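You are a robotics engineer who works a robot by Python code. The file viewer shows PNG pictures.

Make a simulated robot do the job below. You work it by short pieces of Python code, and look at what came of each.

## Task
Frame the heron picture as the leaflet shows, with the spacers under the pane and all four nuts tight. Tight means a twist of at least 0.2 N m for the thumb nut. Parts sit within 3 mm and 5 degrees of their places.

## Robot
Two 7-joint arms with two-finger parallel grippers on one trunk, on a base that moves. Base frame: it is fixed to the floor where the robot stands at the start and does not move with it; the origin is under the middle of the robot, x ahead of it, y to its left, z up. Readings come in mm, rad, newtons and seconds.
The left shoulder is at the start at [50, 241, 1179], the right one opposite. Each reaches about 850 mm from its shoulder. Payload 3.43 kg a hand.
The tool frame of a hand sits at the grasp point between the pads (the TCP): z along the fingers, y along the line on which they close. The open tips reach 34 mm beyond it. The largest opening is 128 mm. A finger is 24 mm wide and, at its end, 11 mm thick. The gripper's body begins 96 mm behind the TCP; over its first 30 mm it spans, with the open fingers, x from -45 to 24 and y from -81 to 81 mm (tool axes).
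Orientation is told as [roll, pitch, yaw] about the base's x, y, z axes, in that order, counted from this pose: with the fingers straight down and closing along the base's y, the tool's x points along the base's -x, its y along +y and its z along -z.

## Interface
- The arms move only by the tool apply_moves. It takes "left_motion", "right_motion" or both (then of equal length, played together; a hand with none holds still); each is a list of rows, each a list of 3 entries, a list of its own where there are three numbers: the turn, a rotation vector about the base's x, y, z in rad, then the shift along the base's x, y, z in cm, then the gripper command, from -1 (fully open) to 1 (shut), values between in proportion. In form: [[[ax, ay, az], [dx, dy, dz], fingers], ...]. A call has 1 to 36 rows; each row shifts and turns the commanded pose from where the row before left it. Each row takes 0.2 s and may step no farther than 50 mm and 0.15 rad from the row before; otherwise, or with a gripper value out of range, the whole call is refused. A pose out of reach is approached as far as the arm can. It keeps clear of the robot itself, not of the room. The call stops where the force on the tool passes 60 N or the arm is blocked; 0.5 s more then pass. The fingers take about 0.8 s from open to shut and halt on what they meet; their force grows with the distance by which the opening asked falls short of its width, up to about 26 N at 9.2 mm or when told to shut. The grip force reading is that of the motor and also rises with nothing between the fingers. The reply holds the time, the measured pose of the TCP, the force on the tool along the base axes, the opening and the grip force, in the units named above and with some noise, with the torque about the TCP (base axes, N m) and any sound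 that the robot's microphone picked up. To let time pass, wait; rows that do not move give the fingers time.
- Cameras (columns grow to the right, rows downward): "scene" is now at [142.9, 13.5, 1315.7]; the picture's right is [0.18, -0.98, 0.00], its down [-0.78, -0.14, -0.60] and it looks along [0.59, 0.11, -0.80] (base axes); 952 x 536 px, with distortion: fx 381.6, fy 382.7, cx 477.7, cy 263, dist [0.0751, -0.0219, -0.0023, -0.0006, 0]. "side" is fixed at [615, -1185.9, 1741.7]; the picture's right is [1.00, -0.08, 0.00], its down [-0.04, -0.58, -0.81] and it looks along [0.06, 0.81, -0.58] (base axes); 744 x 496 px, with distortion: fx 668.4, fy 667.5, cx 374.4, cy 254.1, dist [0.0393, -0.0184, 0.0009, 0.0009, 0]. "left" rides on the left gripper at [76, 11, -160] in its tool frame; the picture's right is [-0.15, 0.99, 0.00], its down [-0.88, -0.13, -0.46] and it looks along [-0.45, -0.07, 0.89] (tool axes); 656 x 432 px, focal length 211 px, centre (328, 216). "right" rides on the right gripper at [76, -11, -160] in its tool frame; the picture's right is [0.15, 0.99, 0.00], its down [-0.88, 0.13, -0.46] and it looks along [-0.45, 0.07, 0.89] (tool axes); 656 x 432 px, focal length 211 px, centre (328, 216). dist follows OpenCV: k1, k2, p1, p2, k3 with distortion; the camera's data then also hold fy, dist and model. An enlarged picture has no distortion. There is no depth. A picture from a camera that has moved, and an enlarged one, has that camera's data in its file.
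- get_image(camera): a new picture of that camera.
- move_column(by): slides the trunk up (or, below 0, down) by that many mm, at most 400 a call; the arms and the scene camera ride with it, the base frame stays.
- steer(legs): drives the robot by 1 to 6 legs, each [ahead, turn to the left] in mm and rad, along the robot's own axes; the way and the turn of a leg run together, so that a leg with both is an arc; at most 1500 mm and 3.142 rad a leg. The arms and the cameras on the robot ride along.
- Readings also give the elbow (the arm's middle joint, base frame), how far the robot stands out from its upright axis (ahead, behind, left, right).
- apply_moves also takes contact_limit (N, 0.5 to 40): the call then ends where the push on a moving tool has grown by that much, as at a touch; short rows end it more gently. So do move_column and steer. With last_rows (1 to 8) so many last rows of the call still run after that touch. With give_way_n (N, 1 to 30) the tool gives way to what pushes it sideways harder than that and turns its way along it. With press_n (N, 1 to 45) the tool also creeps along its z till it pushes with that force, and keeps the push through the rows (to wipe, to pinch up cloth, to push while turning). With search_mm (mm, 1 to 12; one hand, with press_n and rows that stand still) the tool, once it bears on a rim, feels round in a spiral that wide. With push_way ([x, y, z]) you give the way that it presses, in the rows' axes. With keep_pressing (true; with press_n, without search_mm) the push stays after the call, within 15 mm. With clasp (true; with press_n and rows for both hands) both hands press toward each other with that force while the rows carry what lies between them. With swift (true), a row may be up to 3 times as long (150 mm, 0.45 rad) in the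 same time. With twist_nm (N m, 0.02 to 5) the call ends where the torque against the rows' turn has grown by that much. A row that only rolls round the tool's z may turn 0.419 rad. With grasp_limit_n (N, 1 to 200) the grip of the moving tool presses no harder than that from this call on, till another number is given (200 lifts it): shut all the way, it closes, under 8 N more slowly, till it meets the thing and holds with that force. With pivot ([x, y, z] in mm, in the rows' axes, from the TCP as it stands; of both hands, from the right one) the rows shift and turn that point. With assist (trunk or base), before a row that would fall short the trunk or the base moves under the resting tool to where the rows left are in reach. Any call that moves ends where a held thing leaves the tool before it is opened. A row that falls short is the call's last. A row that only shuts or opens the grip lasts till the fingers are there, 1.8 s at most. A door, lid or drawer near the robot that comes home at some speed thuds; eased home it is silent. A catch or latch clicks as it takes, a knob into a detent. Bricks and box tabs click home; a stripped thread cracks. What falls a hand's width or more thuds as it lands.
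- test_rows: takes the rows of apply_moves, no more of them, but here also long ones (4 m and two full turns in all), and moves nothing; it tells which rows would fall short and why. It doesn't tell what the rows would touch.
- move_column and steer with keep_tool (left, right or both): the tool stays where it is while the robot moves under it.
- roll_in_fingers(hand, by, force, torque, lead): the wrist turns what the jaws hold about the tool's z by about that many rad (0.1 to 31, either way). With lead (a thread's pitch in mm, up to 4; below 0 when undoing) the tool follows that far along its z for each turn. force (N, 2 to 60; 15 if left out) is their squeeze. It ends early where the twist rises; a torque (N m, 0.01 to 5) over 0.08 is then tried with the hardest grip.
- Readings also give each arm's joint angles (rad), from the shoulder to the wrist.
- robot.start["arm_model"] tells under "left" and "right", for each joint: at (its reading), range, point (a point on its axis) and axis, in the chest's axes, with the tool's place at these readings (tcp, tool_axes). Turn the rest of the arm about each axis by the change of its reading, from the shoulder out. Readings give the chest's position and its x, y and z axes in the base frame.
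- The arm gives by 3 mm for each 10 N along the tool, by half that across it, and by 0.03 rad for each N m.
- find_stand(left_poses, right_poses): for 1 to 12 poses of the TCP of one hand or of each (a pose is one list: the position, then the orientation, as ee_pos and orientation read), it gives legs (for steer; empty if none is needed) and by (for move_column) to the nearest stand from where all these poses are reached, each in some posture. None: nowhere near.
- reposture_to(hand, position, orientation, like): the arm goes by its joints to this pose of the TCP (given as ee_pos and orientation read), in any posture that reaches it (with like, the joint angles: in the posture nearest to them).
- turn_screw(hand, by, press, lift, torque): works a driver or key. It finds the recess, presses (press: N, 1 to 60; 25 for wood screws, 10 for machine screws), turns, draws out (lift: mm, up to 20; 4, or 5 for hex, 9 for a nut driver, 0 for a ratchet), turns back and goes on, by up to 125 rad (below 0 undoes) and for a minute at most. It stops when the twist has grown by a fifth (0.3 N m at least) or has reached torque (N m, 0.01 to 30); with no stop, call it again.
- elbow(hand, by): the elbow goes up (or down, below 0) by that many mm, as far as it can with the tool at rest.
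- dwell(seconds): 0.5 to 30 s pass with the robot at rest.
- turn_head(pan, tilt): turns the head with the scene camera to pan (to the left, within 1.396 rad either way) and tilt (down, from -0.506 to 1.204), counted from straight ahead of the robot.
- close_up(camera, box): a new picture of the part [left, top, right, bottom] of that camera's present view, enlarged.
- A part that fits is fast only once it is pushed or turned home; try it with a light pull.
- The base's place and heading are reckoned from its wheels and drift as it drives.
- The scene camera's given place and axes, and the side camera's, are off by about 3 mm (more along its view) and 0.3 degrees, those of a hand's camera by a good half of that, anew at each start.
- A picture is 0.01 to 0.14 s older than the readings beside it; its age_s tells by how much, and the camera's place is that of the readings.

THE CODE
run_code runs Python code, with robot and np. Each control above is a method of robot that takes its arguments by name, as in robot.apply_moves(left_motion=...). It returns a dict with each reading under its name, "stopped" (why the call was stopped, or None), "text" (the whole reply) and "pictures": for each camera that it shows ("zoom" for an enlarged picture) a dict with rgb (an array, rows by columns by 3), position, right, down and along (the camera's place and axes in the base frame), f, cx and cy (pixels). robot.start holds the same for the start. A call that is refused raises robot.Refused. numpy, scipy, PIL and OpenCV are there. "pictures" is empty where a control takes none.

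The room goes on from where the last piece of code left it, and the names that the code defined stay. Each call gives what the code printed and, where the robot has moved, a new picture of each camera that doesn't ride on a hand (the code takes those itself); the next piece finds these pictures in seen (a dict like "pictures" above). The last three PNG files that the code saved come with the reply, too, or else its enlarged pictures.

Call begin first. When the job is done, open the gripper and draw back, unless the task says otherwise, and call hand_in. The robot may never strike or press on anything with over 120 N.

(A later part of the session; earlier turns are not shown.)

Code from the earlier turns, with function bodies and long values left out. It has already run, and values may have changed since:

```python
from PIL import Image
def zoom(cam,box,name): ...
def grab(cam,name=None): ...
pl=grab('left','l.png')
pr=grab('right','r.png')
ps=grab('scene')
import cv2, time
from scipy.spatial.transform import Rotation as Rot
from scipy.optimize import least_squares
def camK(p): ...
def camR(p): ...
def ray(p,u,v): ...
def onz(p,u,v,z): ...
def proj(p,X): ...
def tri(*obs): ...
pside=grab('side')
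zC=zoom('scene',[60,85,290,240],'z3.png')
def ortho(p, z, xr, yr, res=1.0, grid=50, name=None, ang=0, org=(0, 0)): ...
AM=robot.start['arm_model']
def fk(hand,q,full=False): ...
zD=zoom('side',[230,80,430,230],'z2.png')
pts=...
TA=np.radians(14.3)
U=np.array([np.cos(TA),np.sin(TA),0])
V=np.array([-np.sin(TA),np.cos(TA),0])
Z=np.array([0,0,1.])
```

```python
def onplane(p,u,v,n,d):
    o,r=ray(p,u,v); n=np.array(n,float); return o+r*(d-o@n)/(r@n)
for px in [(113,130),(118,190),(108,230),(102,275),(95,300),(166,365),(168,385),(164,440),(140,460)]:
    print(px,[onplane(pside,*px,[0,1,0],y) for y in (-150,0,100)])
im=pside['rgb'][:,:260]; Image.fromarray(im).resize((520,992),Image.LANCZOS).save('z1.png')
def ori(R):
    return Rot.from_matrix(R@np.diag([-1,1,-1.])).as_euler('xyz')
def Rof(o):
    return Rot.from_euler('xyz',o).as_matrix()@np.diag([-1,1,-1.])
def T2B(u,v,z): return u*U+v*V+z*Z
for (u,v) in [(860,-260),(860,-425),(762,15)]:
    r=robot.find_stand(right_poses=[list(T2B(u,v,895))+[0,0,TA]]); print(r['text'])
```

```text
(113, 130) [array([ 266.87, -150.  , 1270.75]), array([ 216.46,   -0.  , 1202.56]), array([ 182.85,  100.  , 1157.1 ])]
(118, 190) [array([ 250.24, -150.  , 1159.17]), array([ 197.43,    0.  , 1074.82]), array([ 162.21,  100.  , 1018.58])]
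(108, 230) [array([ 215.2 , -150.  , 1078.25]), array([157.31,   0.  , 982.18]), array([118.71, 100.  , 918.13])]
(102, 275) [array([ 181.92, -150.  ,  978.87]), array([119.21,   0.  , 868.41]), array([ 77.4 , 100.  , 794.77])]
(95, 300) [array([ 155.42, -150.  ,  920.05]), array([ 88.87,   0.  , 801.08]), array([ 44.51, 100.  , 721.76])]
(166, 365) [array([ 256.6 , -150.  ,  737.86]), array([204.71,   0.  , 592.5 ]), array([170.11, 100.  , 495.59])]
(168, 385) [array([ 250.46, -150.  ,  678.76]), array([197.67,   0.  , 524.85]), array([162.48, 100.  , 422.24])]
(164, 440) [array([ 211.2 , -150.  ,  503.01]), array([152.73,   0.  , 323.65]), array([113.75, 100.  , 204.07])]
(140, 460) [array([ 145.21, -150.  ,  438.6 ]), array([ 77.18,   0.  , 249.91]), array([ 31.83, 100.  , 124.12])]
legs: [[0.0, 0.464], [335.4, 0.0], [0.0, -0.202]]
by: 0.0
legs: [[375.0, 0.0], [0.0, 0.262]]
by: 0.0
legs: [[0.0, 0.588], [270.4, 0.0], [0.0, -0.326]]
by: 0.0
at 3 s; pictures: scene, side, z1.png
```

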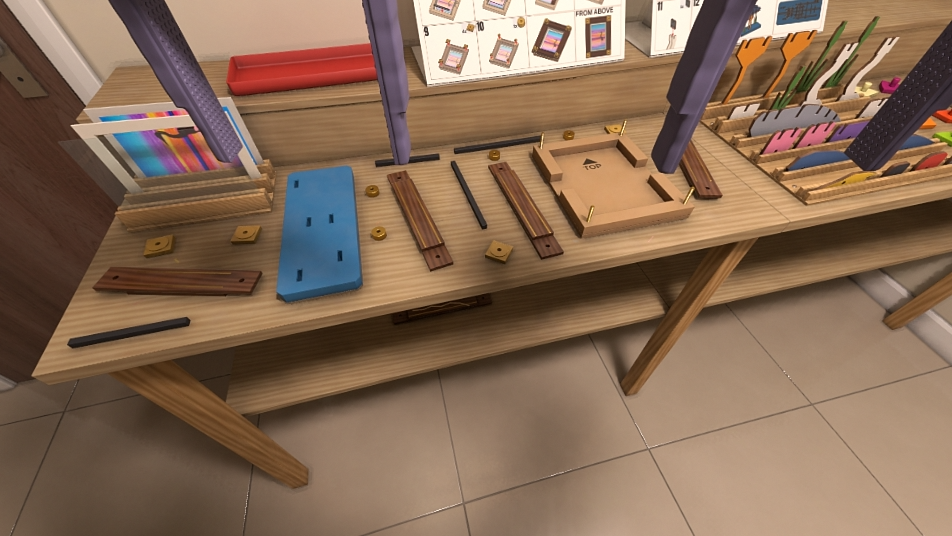

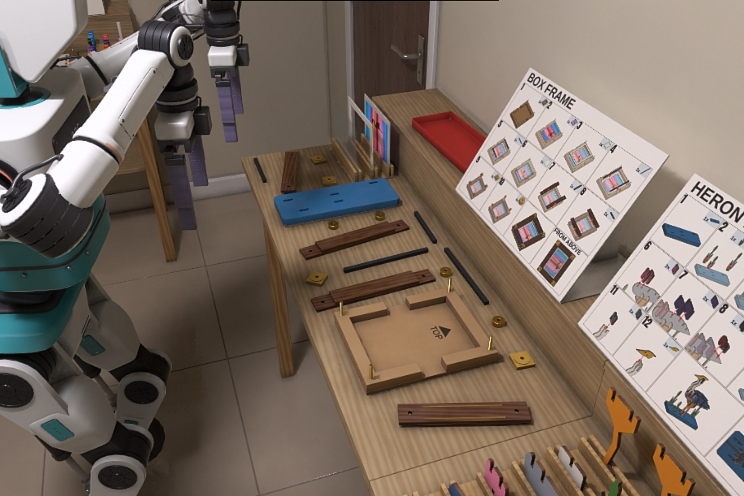

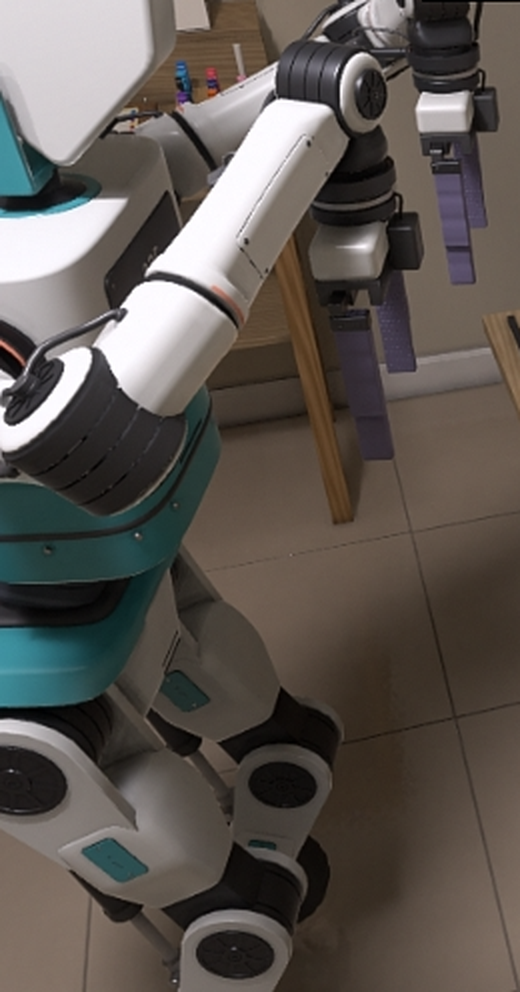

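```python
def ik(hand,P,R,q0=None,tries=6,margin=0.05,seed=0,allsol=False):
    rg=np.array(AM[hand]['range']); lo=rg[:,0]+margin; hi=rg[:,1]-margin
    rng=np.random.default_rng(seed); best=None; sols=[]
    for k in range(tries):
        s=np.clip(q0,lo+1e-3,hi-1e-3) if (k==0 and q0 is not None) else rng.uniform(lo,hi)
        def f(q):
            p,r=fk(hand,q); return np.r_[(p-P)/100,Rot.from_matrix(r@R.T).as_rotvec()*2,0.002*(q-s)]
        o=least_squares(f,s,bounds=(lo,hi),max_nfev=60)
        e=np.linalg.norm(o.fun[:6])
        if e<0.01: sols.append(o.x)
        if best is None or e<best[0]: best=(e,o.x)
        if e<0.01 and not allsol: break
    return sols if allsol else best
def Rz(a): return Rot.from_rotvec([0,0,a]).as_matrix()
def Rx(a): return Rot.from_rotvec([a,0,0]).as_matrix()
def Ry(a): return Rot.from_rotvec([0,a,0]).as_matrix()
R0=np.diag([-1,1,-1.])
def chk(hand,stand,Pt,Rt,zc=1178,**k):
    u0,v0,h=stand
    P=Rz(-h)@(np.array(Pt,float)-[u0,v0,zc]); R=Rz(-h)@Rt
    return ik(hand,P,R,**k)
t0=time.time()
for stand in [(240,-250,0),(240,-330,0),(240,-420,0),(240,-500,0.5)]:
    print(stand)
    for nm,Pt,Rt in [('sheet35',(677,-490,970),Rx(np.radians(55))@R0),('sheet50',(677,-520,900),Rx(np.radians(40))@R0),('sheet35lo',(677,-490,935),Rx(np.radians(55))@R0),
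        ('studTL',(792,-334,925),R0),('studTR',(792,-513,925),R0),('far90',(792,-423,925),Rz(np.pi/2)@R0),('far-90',(792,-423,925),Rz(-np.pi/2)@R0),('railL',(660,-245,895),R0)]:
        e,q=chk('right',stand,Pt,Rt,q0=AM['right']['at']); print('  ',nm,round(e,3),q)
print(time.time()-t0)
```

```text
(240, -250, 0)
   sheet35 0.0 [ 1.01  1.25 -1.1   1.67 -0.81  1.22 -2.95]
   sheet50 0.0 [ 1.31  1.25 -1.55  1.68 -0.98  1.12 -2.94]
   sheet35lo 0.0 [ 0.71  1.16 -0.8   1.64 -0.94  1.27 -2.95]
   studTL 0.0 [ 1.59  0.28 -1.66  1.2  -1.53  1.5  -2.23]
   studTR 0.0 [ 1.59  0.7  -1.65  1.34 -1.54  1.5  -2.5 ]
   far90 0.0 [ 2.05  0.26 -2.52  1.32 -0.8   1.03  2.17]
   far-90 0.0 [ 1.59  0.51 -1.67  1.32 -1.53  1.5  -0.77]
   railL 0.0 [ 1.54  0.21 -1.68  1.63 -1.61  1.45 -1.72]
(240, -330, 0)
   sheet35 0.0 [ 1.24  1.16 -1.39  1.8  -0.84  1.   -2.81]
   sheet50 0.0 [ 1.28  1.13 -1.51  1.8  -1.11  1.01 -2.7 ]
   sheet35lo 0.0 [ 1.16  1.13 -1.39  1.77 -0.85  0.96 -2.88]
   studTL 0.0 [ 1.59  0.04 -1.67  0.99 -1.5   1.5  -2.2 ]
   studTR 0.0 [ 1.59  0.53 -1.65  1.32 -1.54  1.5  -2.35]
   far90 0.0 [ 2.03  0.06 -2.52  1.22 -0.69  1.03  2.23]
   far-90 0.0 [ 1.6   0.31 -1.68  1.22 -1.51  1.49 -0.67]
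   railL 0.0 [ 1.55 -0.05 -1.69  1.38 -1.57  1.45 -1.71]
(240, -420, 0)
   sheet35 0.0 [ 1.2   0.96 -1.34  1.87 -1.05  0.88 -2.53]
   sheet50 0.0 [ 1.26  0.93 -1.49  1.85 -1.29  0.94 -2.41]
   sheet35lo 0.0 [ 1.13  0.94 -1.35  1.84 -1.07  0.84 -2.6 ]
   studTL 0.0 [ 1.57 -0.32 -1.69  0.53 -1.46  1.51 -2.3 ]
   studTR 0.0 [ 1.59  0.31 -1.66  1.22 -1.53  1.5  -2.24]
   far90 0.0 [ 1.97 -0.18 -2.52  0.99 -0.57  1.11  2.28]
   far-90 0.0 [ 1.6   0.04 -1.7   0.99 -1.47  1.48 -0.63]
   railL 0.02 [ 1.44 -0.35 -1.57  0.99  1.45 -1.53  1.34]
(240, -500, 0.5)
   sheet35 0.0 [ 1.56  1.58 -1.84  2.3  -1.16  0.5  -2.31]
   sheet50 0.0 [ 1.47  1.52 -1.84  2.27 -1.51  0.63 -2.04]
   sheet35lo 0.0 [ 1.45  1.55 -1.87  2.26 -1.15  0.41 -2.41]
   studTL 0.0 [ 1.59  0.35 -1.66  1.18 -1.52  1.5  -1.81]
   studTR 0.0 [ 1.59  0.92 -1.65  1.71 -1.57  1.51 -1.85]
   far90 0.0 [ 2.11  0.38 -2.52  1.5  -0.9   0.99  2.74]
   far-90 0.0 [ 1.59  0.64 -1.66  1.5  -1.55  1.5  -0.21]
   railL 0.0 [ 1.54  0.08 -1.69  1.26 -1.56  1.45 -1.46]
6.443148851394653
at 3 s; pictures: none, as the robot has not moved
```

```python
S={}
def upd(r):
    for k,v in r.items():
        if k not in('pictures','text'): S[k]=v
    return r
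def brief(r,h='right'):
    print('t',r['time'],'stop:',r['stopped'],'| pos',r[h+'_ee_pos'],'ori',r[h+'_orientation'],'F',r[h+'_force'],'T',r[h+'_wrist_torque'],'open',r[h+'_opening'],'gf',r[h+'_gripper_force'])
r=upd(robot.steer(legs=[[0,-0.858],[356,0],[0,1.1076]]))
print(r['text'])
```

```text
time: 10.1
left_ee_pos: [598.9, -28.4, 1171.7]
left_orientation: [-0.001, 0.001, 0.27]
left_force: [1.0, -0.3, 0.7]
left_wrist_torque: [0.0, 0.02, -0.02]
left_opening: 127.8
left_gripper_force: 0.1
left_joint angles: [1.946, 0.532, -1.33, 1.625, 1.946, -1.967, 1.21]
left_elbow: [421.2, 183.4, 1282.4]
right_ee_pos: [657.3, -363.0, 1185.8]
right_orientation: [-0.002, 0.0, 0.266]
right_force: [0.2, -0.1, 0.3]
right_wrist_torque: [0.01, -0.01, -0.01]
right_opening: 128.1
right_gripper_force: 0.0
right_joint angles: [2.025, 0.771, -1.347, 1.766, -1.107, 2.011, -2.002]
right_elbow: [596.6, -621.0, 1286.5]
trunk travel left (down, up): [-350.0, 51.0]
robot x, y, heading: [225.9, -268.0, 0.265]
stands out: [465.0, 280.0, 449.0, 510.0]
chest position: [228.4, -267.2, 1179.6]
chest axes: [[0.9642, 0.2651, 0.0], [-0.2651, 0.9642, -0.0001], [0.0, 0.0001, 1.0]]
head pan, tilt: [0.002, 0.848]
at 10 s; pictures: scene, side
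```

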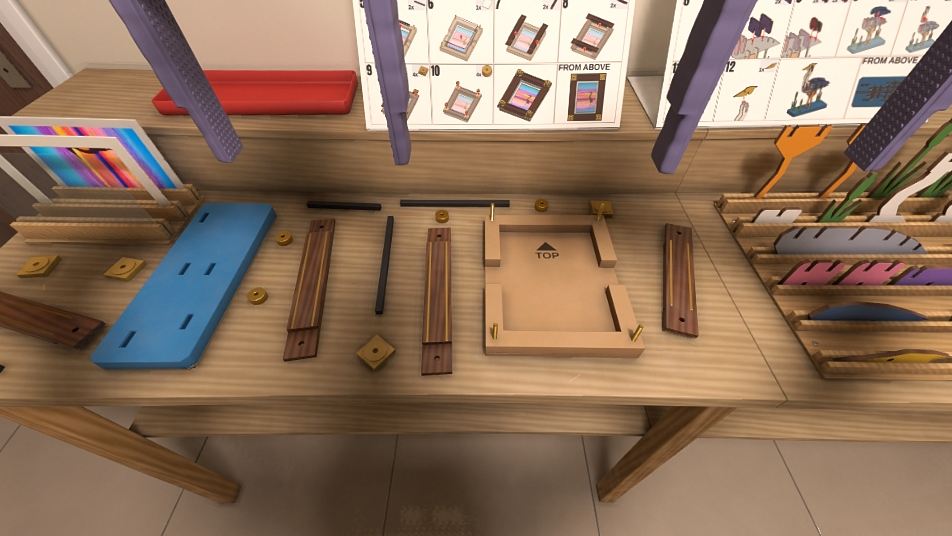

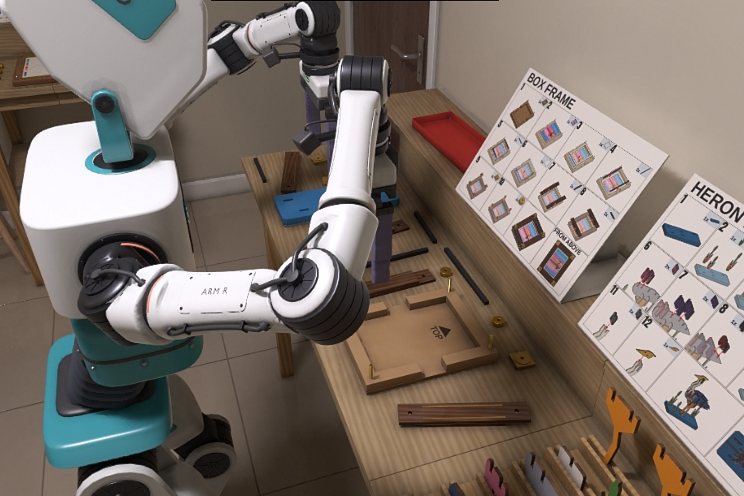

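```python
r=upd(robot.steer(legs=[[85,0]]))
print(r['stopped'],r['robot x, y, heading'],r['chest position'])
G={'left':-1.0,'right':-1.0}
def pose(h):
    return np.array(S[h+'_ee_pos'],float),Rof(S[h+'_orientation'])
def gcmd(w): return float(np.clip(1-2*w/128.,-1,1))
def rows_to(P0,R0_,P1,R1,g,step=30,rstep=0.12,n=None,g0=None):
    dv=Rot.from_matrix(R1@R0_.T).as_rotvec(); dp=np.array(P1,float)-P0
    if n is None: n=max(1,int(np.ceil(max(np.linalg.norm(dp)/step,np.linalg.norm(dv)/rstep))))
    return [[list(map(float,dv/n)),list(map(float,dp/n/10)),float(g if g0 is None else g0+(g-g0)*(i+1)/n)] for i in range(n)]
ZR=lambda g:[[0,0,0],[0,0,0],float(g)]
def run(h,rows,quiet=False,**k):
    r=None
    for i in range(0,len(rows),36):
        r=upd(robot.apply_moves(**{h+'_motion':rows[i:i+36]},**k))
        G[h]=rows[i:i+36][-1][2]
        if r['stopped']: break
    if not quiet or r['stopped']: brief(r,h)
    extra=[l for l in r['text'].split('\n') if not any(l.startswith(x) for x in ('time','left_','right_','trunk travel','robot x','stands out','chest ','head pan'))]
    if extra: print('  >>',extra)
    return r
def move(h,P=None,R=None,g=None,step=30,rstep=0.12,still=0,quiet=False,**k):
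    P0,Rc=pose(h); P=P0 if P is None else np.array(P,float); R=Rc if R is None else R
    g=G[h] if g is None else g
    return run(h,rows_to(P0,Rc,P,R,g,step,rstep)+[ZR(g)]*still,quiet=quiet,**k)
def path(h,wps,step=30,rstep=0.12,test=False,still=0,quiet=False,**k):
    P0,Rc=pose(h); rows=[]; g=G[h]
    for w in wps:
        P=np.array(w[0],float); R=Rc if w[1] is None else w[1]; g=w[2] if len(w)>2 else g
        rows+=rows_to(P0,Rc,P,R,g,step,rstep,n=1 if test else None); P0,Rc=P,R
    if test:
        r=robot.test_rows(**{h+'_motion':rows}); print(r['text']); return r
    return run(h,rows+[ZR(g)]*still,quiet=quiet,**k)
r=upd(robot.turn_head(pan=-0.2,tilt=1.0))
```

```text
None [311.9, -244.4, 0.271] [310.7, -244.8, 1179.3]
at 13 s; pictures: scene, side
```

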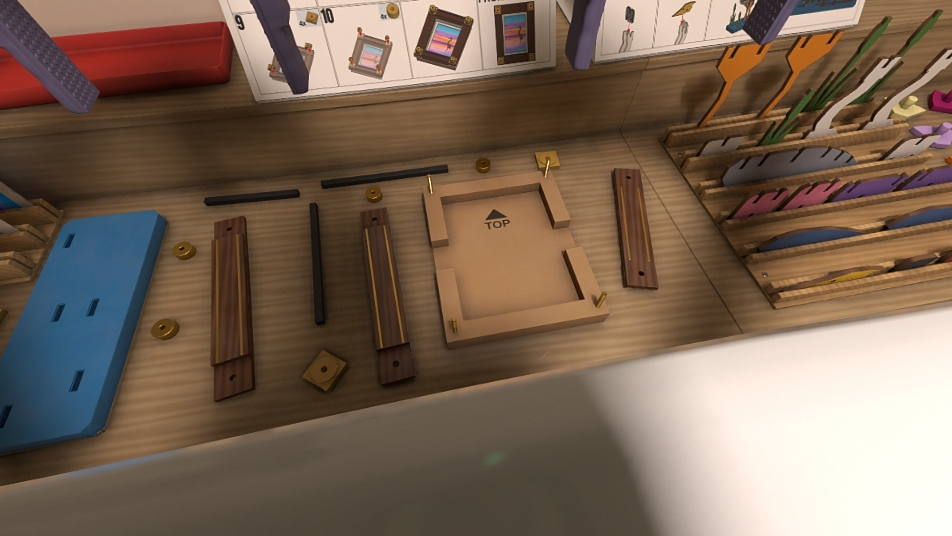

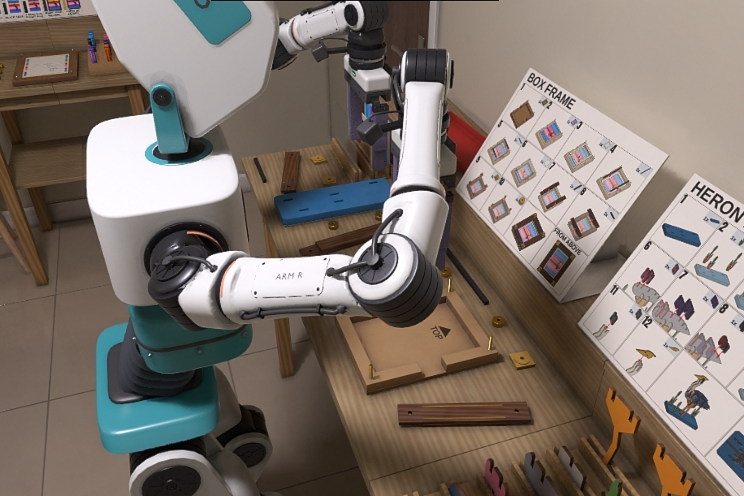

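```python
zS=zoom('scene',[405,140,630,360],'z1.png')
RT=lambda yaw=0: Rz(TA+yaw)@R0
r=move('right',T2B(700,-423,1010),RT(0),still=2)
print(S['right_joint angles'])
h0=grab('right','r.png')
```

```text
t 14.6 stop: None | pos [782.9, -236.8, 1010.1] ori [-0.002, -0.002, 0.251] F [0.3, 0.3, -0.1] T [0.0, -0.01, 0.04] open 128.1 gf 0.0
  >> ["right joints allow a turn about the tool's z of: [5.236, -1.047]"]
[1.805, 0.546, -1.663, 1.714, -1.372, 1.571, -1.965]
at 15 s; pictures: scene, side, z1.png, r.png
```

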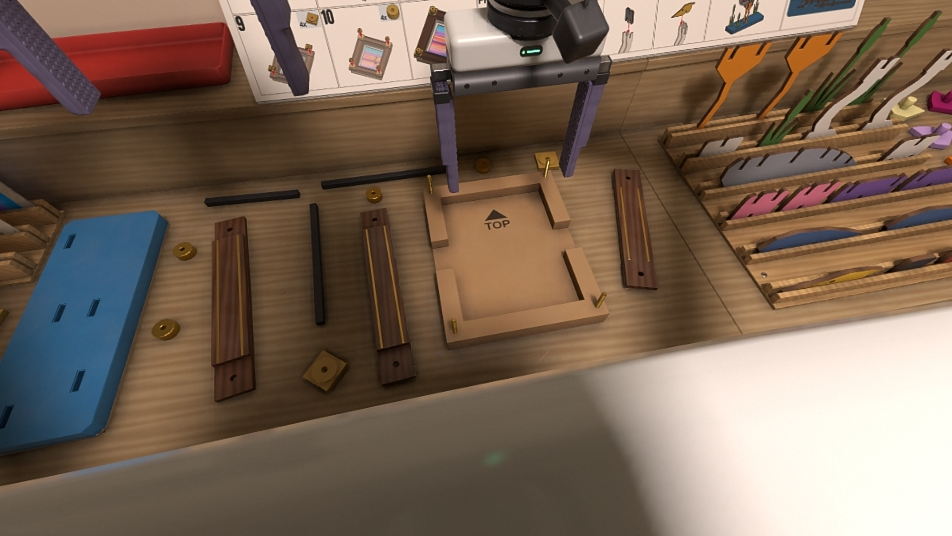

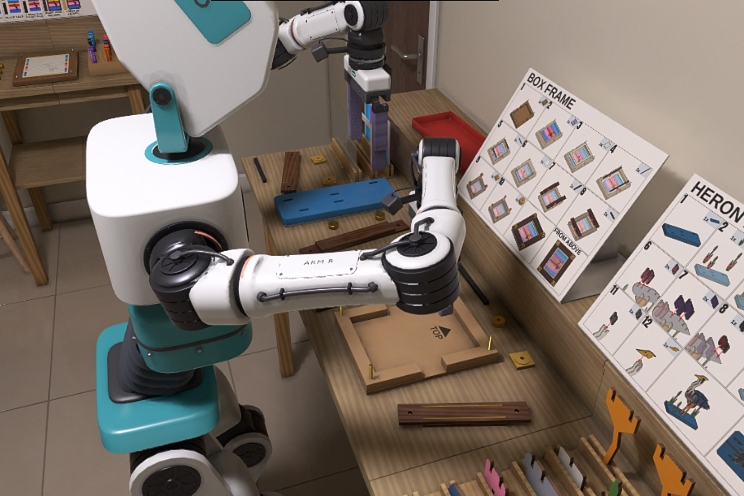

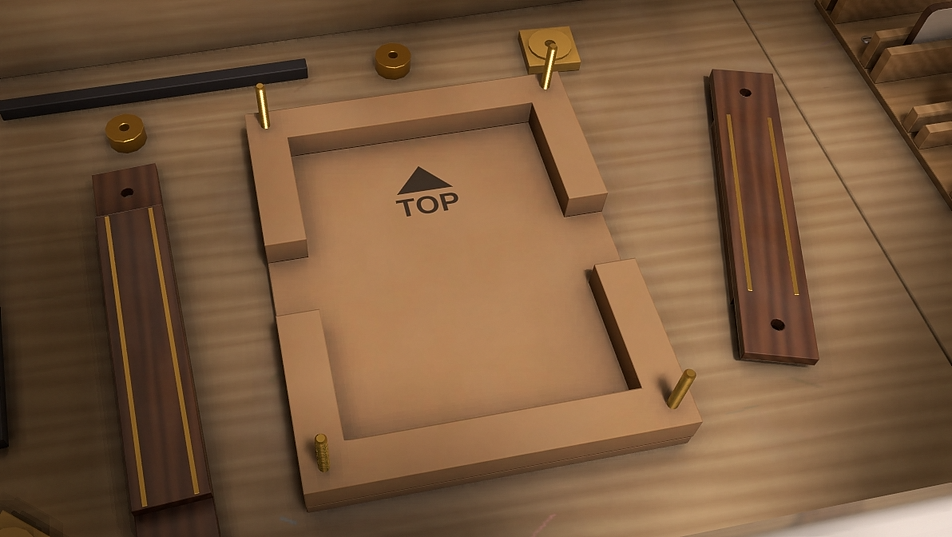

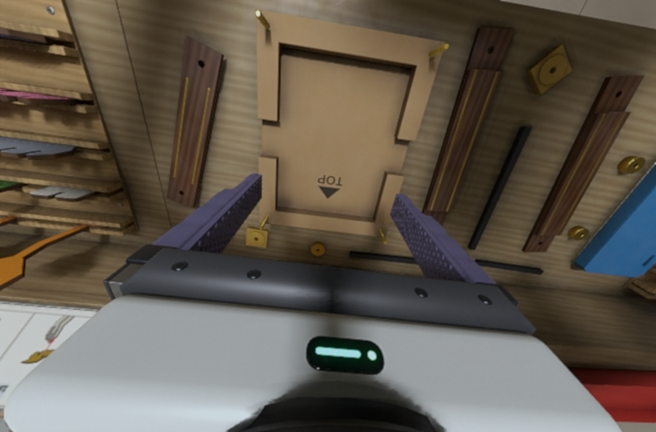

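```python
def boxaround(p,X,m=12,W=656,H=432):
    uv=proj(p,X); a=uv.min(0)-m; b=uv.max(0)+m
    return [max(0,a[0]),max(0,a[1]),min(W,b[0]),min(H,b[1])]
def handcam(h):
    P,R=pose(h); s=1 if h=='left' else -1
    return dict(position=P+R@np.array([76,11*s,-160.]),right=R@np.array([-0.145*s,0.989,0]),down=R@np.array([-0.88,-0.128*s,-0.456]),along=R@np.array([-0.451,-0.067*s,0.89]),f=211.4,cx=328,cy=216)
def look(cam,X,name=None,m=12):
    if cam in('left','right'):
        b=boxaround(handcam(cam),X,m)
    else:
        p0=robot.get_image(camera=cam)['pictures'][cam]; H,W=p0['rgb'].shape[:2]; b=boxaround(p0,X,m,W,H)
    r=robot.close_up(camera=cam,box=[int(round(x)) for x in b]); upd(r)
    p=dict(r['pictures']['zoom']); p['cam']=cam
    if cam in('left','right'): p['tcp']=pose(cam)
    if name: Image.fromarray(p['rgb']).save(name)
    return p
BOXC=np.array([T2B(u,v,z) for u in(545,810) for v in(-320,-528) for z in(858,915)])
CV=[]
CV.append(look('right',BOXC,'c0.png'))
r=robot.get_image(camera='right'); print(r.keys())
move('right',T2B(690,-423,1000),RT(0.95),still=3); CV.append(look('right',BOXC,'c1.png'))
move('right',T2B(677,-470,1000),RT(-1.57),still=3); CV.append(look('right',BOXC,'c2.png'))
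print({k:v for k,v in CV[-1].items() if k!='rgb'}, CV[-1]['rgb'].shape)
```

```text
dict_keys(['stopped', 'text', 'taken', 'pictures'])
t 16.8 stop: None | pos [772.8, -240.7, 1000.9] ori [0.005, 0.004, 1.197] F [0.3, -0.3, -0.1] T [0.01, -0.02, 0.01] open 128.1 gf 0.1
  >> ["right joints allow a turn about the tool's z of: [6.283, 0.0]"]
t 21.7 stop: None | pos [773.0, -288.2, 1000.9] ori [-0.003, -0.002, -1.319] F [-0.5, 0.2, 0.1] T [0.01, 0.0, 0.01] open 128.1 gf 0.1
  >> ["right joints allow a turn about the tool's z of: [3.491, -2.618]"]
{'position': array([ 744.6, -216. , 1160. ]), 'right': array([ 0.92,  0.39, -0.  ]), 'down': array([ 0.35, -0.82,  0.46]), 'along': array([ 0.17, -0.42, -0.89]), 'f': 371.2, 'cx': 296.4, 'cy': 379.3, 'age_s': 0.048, 'cam': 'right', 'tcp': (array([ 773. , -288.2, 1000.9]), array([[-0.25,  0.97, -0.  ],
       [ 0.97,  0.25, -0.  ],
       [-0.  , -0.  , -1.  ]]))} (432, 656, 3)
at 22 s; pictures: scene, side, c0.png, c1.png, c2.png
```

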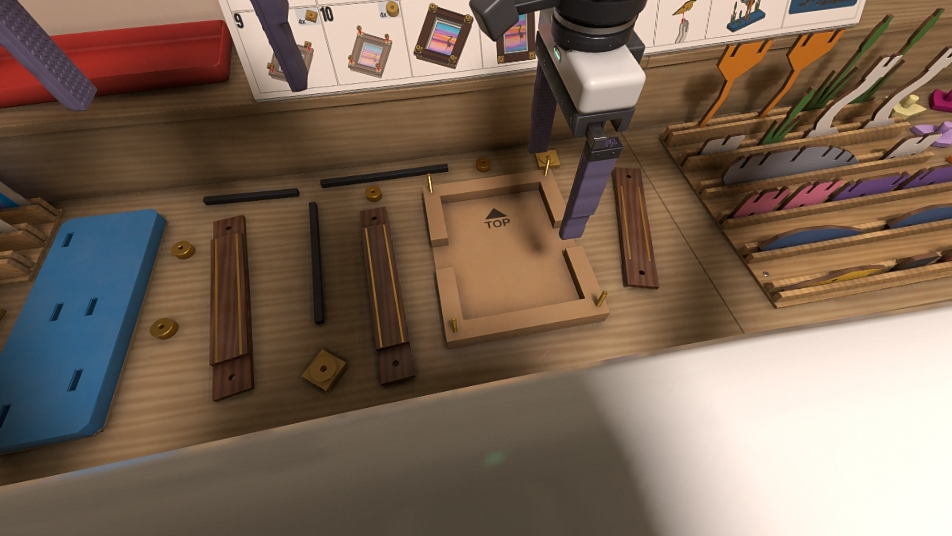

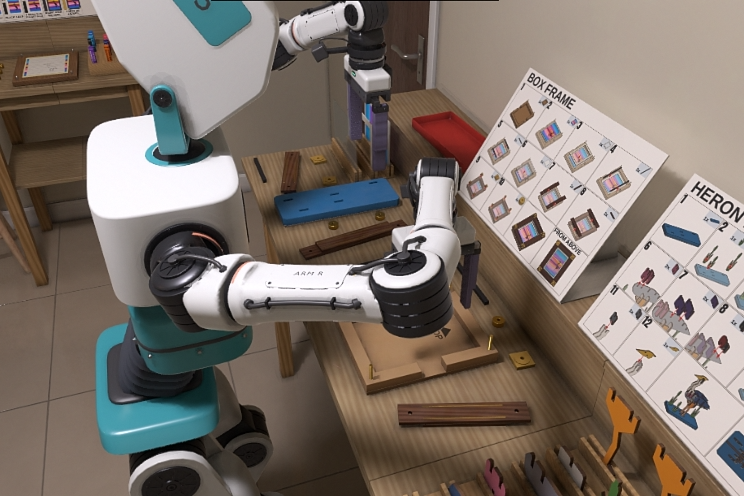

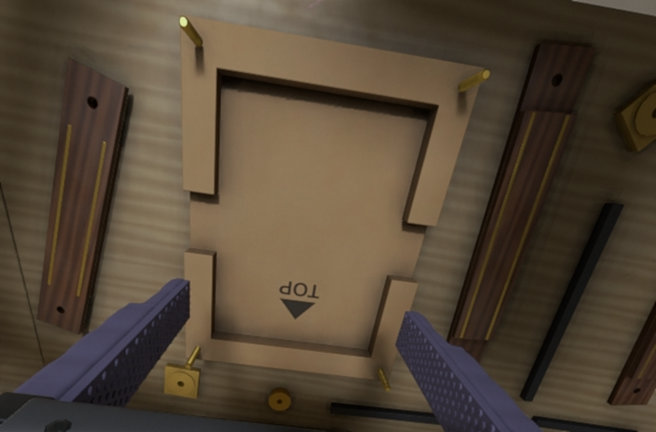

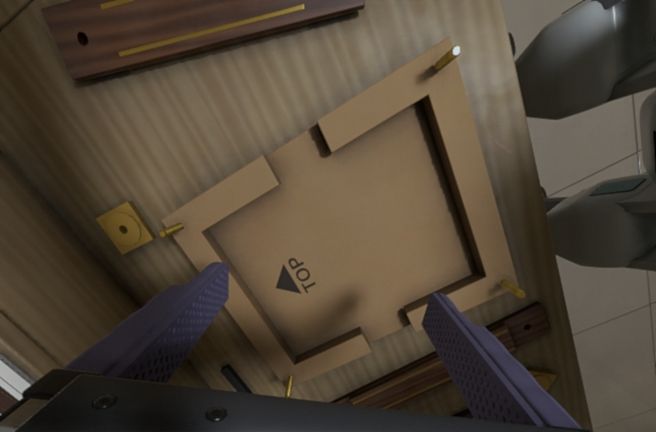

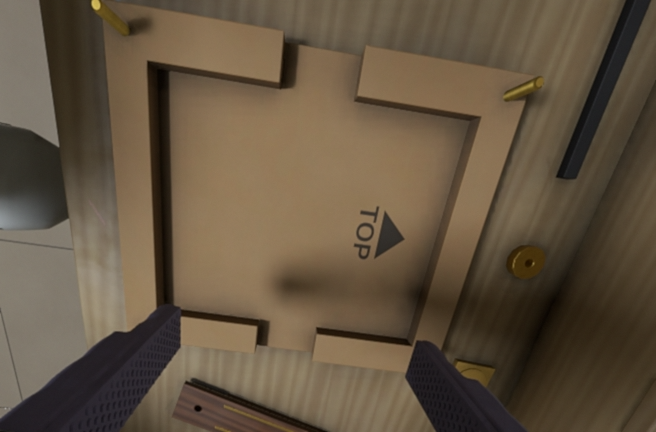

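```python
move('right',T2B(620,-423,1000),RT(-2.9),still=3,quiet=True); CV.append(look('right',BOXC,'c0.png'))
move('right',T2B(677,-490,975),RT(-1.57),still=3,quiet=True); CV.append(look('right',BOXC))
move('right',T2B(740,-423,980),RT(0),still=3,quiet=True); CV.append(look('right',BOXC,'c1.png'))
move('right',T2B(690,-520,1030),Rz(TA)@Rx(0.6)@R0,still=3); CV.append(look('right',BOXC,'c2.png'))
```

```text
>> ["right joints allow a turn about the tool's z of: [2.269, -4.189]"]
  >> ["right joints allow a turn about the tool's z of: [3.491, -2.443]"]
  >> ["right joints allow a turn about the tool's z of: [5.411, -0.873]"]
t 33.3 stop: None | pos [797.6, -334.5, 1032.3] ori [0.604, -0.005, 0.249] F [0.0, 0.4, 0.0] T [0.01, -0.01, 0.01] open 128.1 gf 0.1
  >> ["right joints allow a turn about the tool's z of: [5.76, -0.524]"]
at 33 s; pictures: scene, side, c0.png, c1.png, c2.png
```

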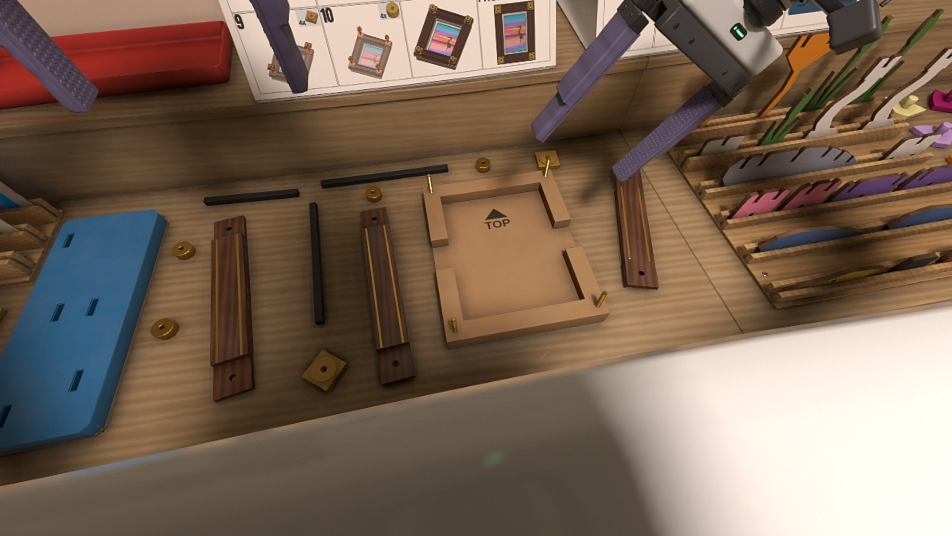

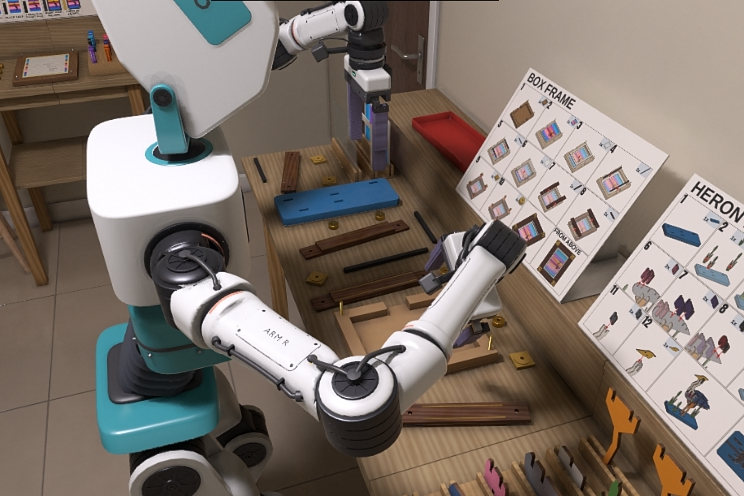

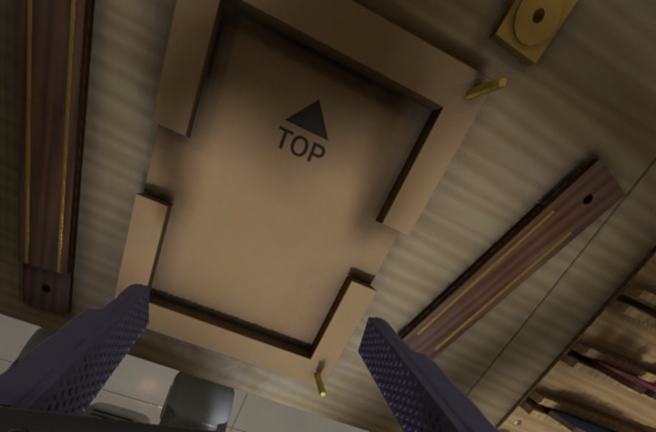

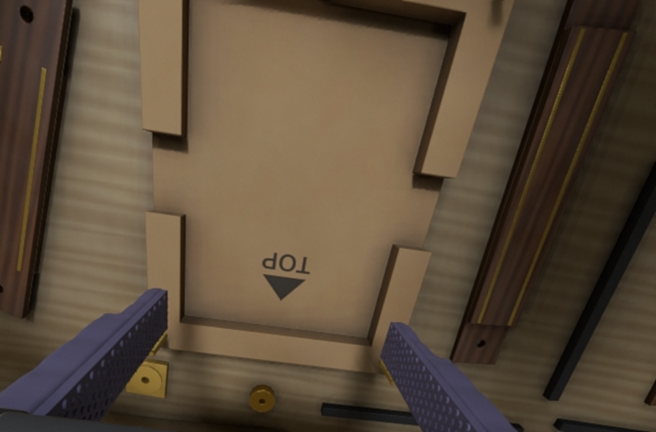

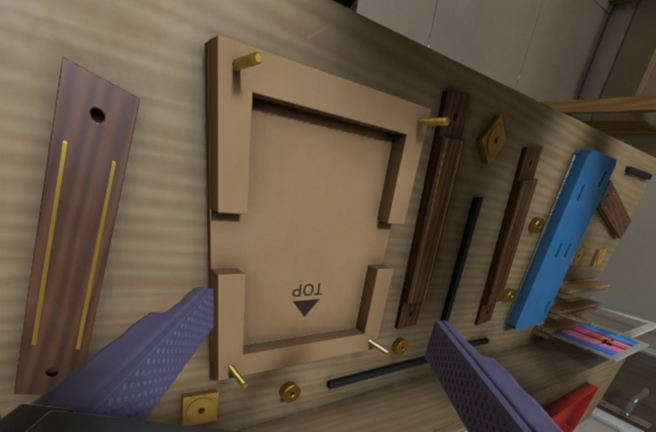

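```python
print(S['right_elbow'])
from scipy.ndimage import map_coordinates, gaussian_filter
CAL={'right':np.zeros(6),'left':np.zeros(6),'scene':np.zeros(6),'side':np.zeros(6)}
def cc(p,d=None):
    d=CAL[p['cam']] if d is None else d
    R=camR(p); 
    u_,s_,vt=np.linalg.svd(R); R=u_@vt
    q=dict(p); q['position']=np.array(p['position'],float)+R.T@d[:3]
    R2=Rot.from_rotvec(d[3:]/1000).as_matrix().T@R
    q['right'],q['down'],q['along']=R2; return q
def edge_meas(p,A,B,rad=4,sp=6,sig=1.0,thr=2.0,trim=0.08,pol=0):
    # returns list of (t, uv_measured, normal)
    if 'sm' not in p: p['sm']=gaussian_filter(p['rgb'].astype(float),(sig,sig,0))
    im=p['sm']; q=cc(p); a,b=proj(q,[A,B]); L=np.linalg.norm(b-a)
    if not np.isfinite(L) or L<4: return []
    ts=np.linspace(trim,1-trim,max(2,min(60,int(L/sp)))); uv=proj(q,A+np.outer(ts,B-A)); d=(b-a)/L; n=np.array([-d[1],d[0]])
    ss=np.arange(-rad-1,rad+1.01,0.25); out=[]
    for t,c in zip(ts,uv):
        if c[0]<rad+3 or c[1]<rad+3 or c[0]>im.shape[1]-rad-4 or c[1]>im.shape[0]-rad-4: continue
        prof=0
        for o in(-1.5,0,1.5):
            xy=c+o*d+np.outer(ss,n); prof=prof+np.stack([map_coordinates(im[...,k],[xy[:,1],xy[:,0]],order=1) for k in range(3)],1)/3
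        if p['cam'] in('left','right') and np.any((prof[:,2]>prof[:,1]*1.12)&(prof[:,2]>prof[:,0]*1.02)&(prof[:,2]>25)) and not p.get('nomask'): continue
        g=(prof[8:]-prof[:-8])/2; gm=np.linalg.norm(g,axis=1)/1.732; s2=ss[4:-4]
        if pol: gm=gm*(np.sign(g.sum(1))==pol)
        i=np.argmax(gm)
        if gm[i]<thr or i in(0,len(gm)-1): continue
        lo,hi=max(0,i-4),min(len(gm),i+5); w=np.clip(gm[lo:hi]-0.7*gm[i],0,None)
        out.append((t,c+n*(w@s2[lo:hi])/w.sum(),n))
    return out
def draw(p,segs,name=None,pts=None,scale=1.5,col=(0,255,0)):
    im=cv2.resize(p['rgb'],None,fx=scale,fy=scale,interpolation=cv2.INTER_CUBIC); q=cc(p) if 'cam' in p else p
    f=lambda a:tuple(int(round(x)) for x in ((np.array(a)+0.5)*scale-0.5)*16)
    for A,B in segs:
        uv=proj(q,np.linspace(A,B,6))
        if np.abs(uv).max()>1e4: continue
        for a,b in zip(uv[:-1],uv[1:]): cv2.line(im,f(a),f(b),col,1,cv2.LINE_AA,4)
    if pts is not None:
        for a in proj(q,pts): cv2.circle(im,f(a),40,(255,0,0),1,cv2.LINE_AA,4)
    if name: Image.fromarray(im).save(name)
    return im
def fit_edges(views,model,x0,free,calfree=(),rads=(8,5,3,2.5),prior=1.0,verbose=True,**k):
    x=dict(x0)
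    for rad in rads:
        segs=model(x); M=[]
        for vi,p in enumerate(views):
            for si,sg in enumerate(segs):
                if len(sg)>2 and sg[2] is not None and not sg[2](cc(p)['position']): continue
                for t,uv,n in edge_meas(p,sg[0],sg[1],rad=rad,**k): M.append((vi,si,t,*uv,*n))
        M=np.array(M); vi=M[:,0].astype(int); si=M[:,1].astype(int)
        def res(z):
            xx=dict(x); xx.update(zip(free,z)); sg=model(xx); A=np.array([s[0] for s in sg]); B=np.array([s[1] for s in sg])
            X=A[si]+(B[si]-A[si])*M[:,2:3]; out=np.zeros(len(M)); cal={c:z[len(free)+6*i:len(free)+6*i+6] for i,c in enumerate(calfree)}
            for i,p in enumerate(views):
                m=vi==i
                if m.any(): out[m]=((proj(cc(p,cal.get(p['cam'])),X[m])-M[m,3:5])*M[m,5:7]).sum(1)
            pr=[prior*cal[c]/np.array([2,2,2,4,4,4]) for c in calfree]
            return np.concatenate([out]+pr+[0.01*(z[:len(free)]-np.array([x0[f] for f in free]))])
        z0=np.concatenate([[x[f] for f in free]]+[CAL[c] for c in calfree])
        o=least_squares(res,z0,loss='cauchy',f_scale=max(0.4,rad/6),x_scale='jac')
        x.update(zip(free,o.x))
        for i,c in enumerate(calfree): CAL[c]=o.x[len(free)+6*i:len(free)+6*i+6].copy()
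    e=o.fun[:len(M)]
    if verbose: print({f:round(x[f],2) for f in free},'n',len(M),'med',[round(float(np.median(np.abs(e[vi==i]))),2) if (vi==i).any() else None for i in range(len(views))],{c:CAL[c] for c in calfree})
    return x
def frame(x):
    a=np.radians(x['a']); return lambda u,v,z:np.array([x['x']+u*np.cos(a)-v*np.sin(a),x['y']+u*np.sin(a)+v*np.cos(a),x['z']+z])
def boxmodel(x):
    F=frame(x); iu,iv,ou,ov,n=x['iu'],x['iv'],x['ou'],x['ov'],x['n']; s=[]
    for k in(1,-1):
        s+=[(F(k*iu,-iv,0),F(k*iu,iv,0)),(F(k*ou,-ov,0),F(k*ou,ov,0))]
        for j in(1,-1):
            s+=[(F(k*n,j*iv,0),F(k*iu,j*iv,0)),(F(k*n,j*ov,0),F(k*ou,j*ov,0)),(F(k*n,j*iv,0),F(k*n,j*ov,0))]
    t=[F(x['t1'],0,-x['d']),F(x['t0'],x['tw'],-x['d']),F(x['t0'],-x['tw'],-x['d'])]
    s+=[(t[0],t[1]),(t[1],t[2]),(t[2],t[0])]
    return s
zS['cam']='scene'
c=(onz(zS,289,138,882)+onz(zS,532,103,882)+onz(zS,641,388,882)+onz(zS,344,439,882))/4
d=onz(zS,289,138,882)+onz(zS,532,103,882)-onz(zS,641,388,882)-onz(zS,344,439,882)
print(c,np.degrees(np.arctan2(d[1],d[0])),[onz(zS,*a,866)-c for a in[(418,166),(397,195),(453,186)]])
BX=dict(x=c[0],y=c[1],z=882,a=np.degrees(np.arctan2(d[1],d[0])),iu=102,iv=77,ou=126,ov=101,n=23,d=16,t1=78,t0=57,tw=17)
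for i in(0,2,6): draw(CV[i],boxmodel(BX),f'c{i}.png')
```

```text
[633.1, -690.0, 1185.5]
[ 758.69 -237.97  882.  ] 14.753868939319403 [array([ 75.46,  20.63, -16.  ]), array([ 51.58,  32.22, -16.  ]), array([ 61.  ,  -1.43, -16.  ])]
at 33 s; pictures: c0.png, c2.png, c6.png
```

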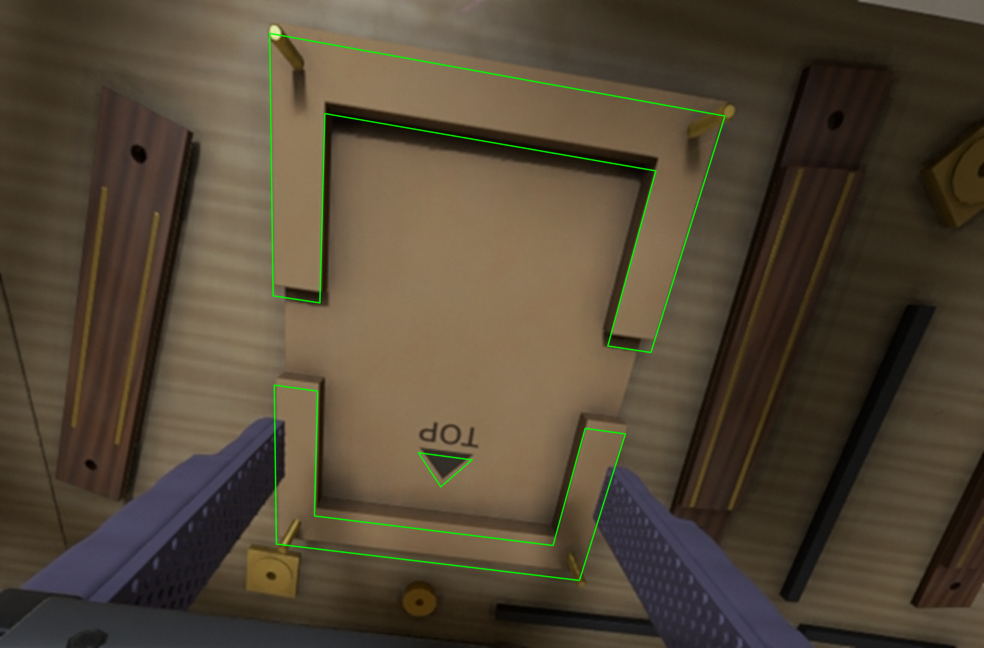

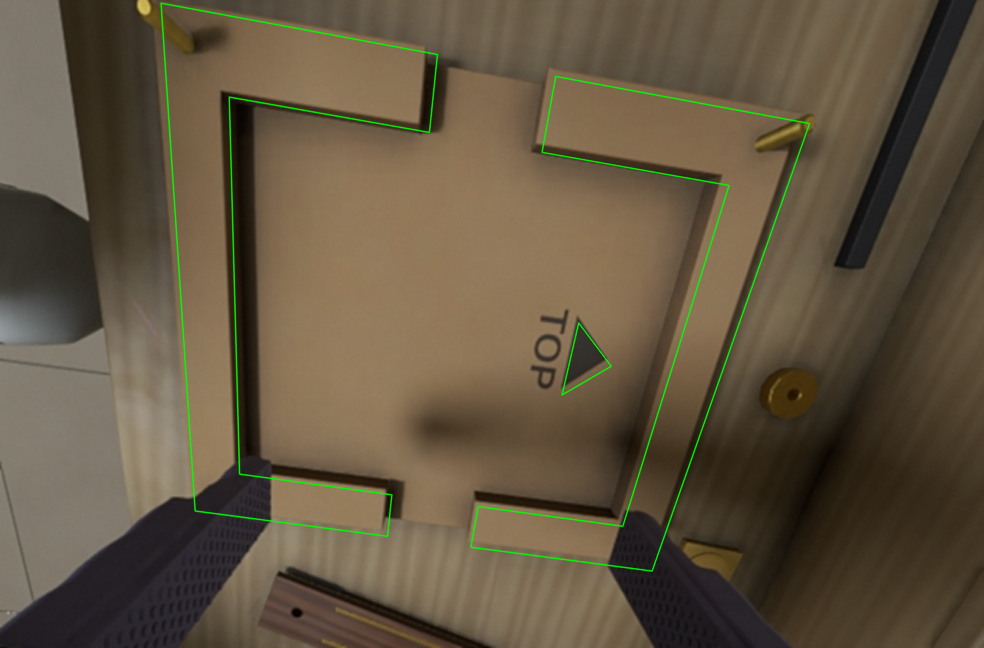

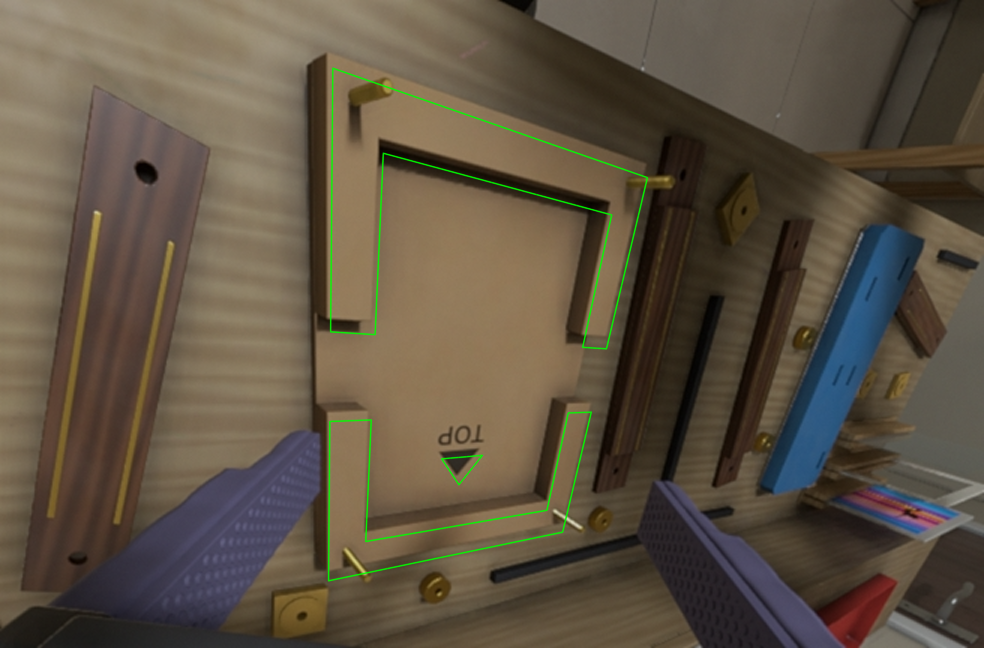

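```python
B0=dict(BX); B0['x']-=6*U[0]; B0['y']-=6*U[1]; B0['t1']=80;B0['t0']=60
BX=fit_edges(CV,boxmodel,B0,['x','y','z','a','t1','t0'],calfree=['right'],rads=(5,4))
BX=fit_edges(CV,boxmodel,BX,list(BX.keys()),calfree=['right'],rads=(4,3,2.5,2.5))
for i in(0,2,6): draw(CV[i],boxmodel(BX),f'c{i}.png')
```

```text
{'x': np.float64(754.77), 'y': np.float64(-238.69), 'z': np.float64(877.14), 'a': np.float64(15.3), 't1': np.float64(78.31), 't0': np.float64(59.32)} n 2132 med [0.62, 0.47, 0.5, 0.96, 0.18, 1.65, 0.3] {'right': array([ 0.18, -1.7 ,  3.24, -4.72, -1.74, -2.86])}
{'x': np.float64(755.67), 'y': np.float64(-239.12), 'z': np.float64(876.6), 'a': np.float64(13.93), 'iu': np.float64(100.55), 'iv': np.float64(75.71), 'ou': np.float64(123.98), 'ov': np.float64(98.8), 'n': np.float64(23.47), 'd': np.float64(18.97), 't1': np.float64(78.26), 't0': np.float64(59.16), 'tw': np.float64(17.31)} n 1947 med [0.22, 0.44, 0.19, 0.22, 0.18, 0.22, 0.78] {'right': array([  1.01,  -3.11,   7.67,  -4.74, -11.99,  18.06])}
at 33 s; pictures: c0.png, c2.png, c6.png
```

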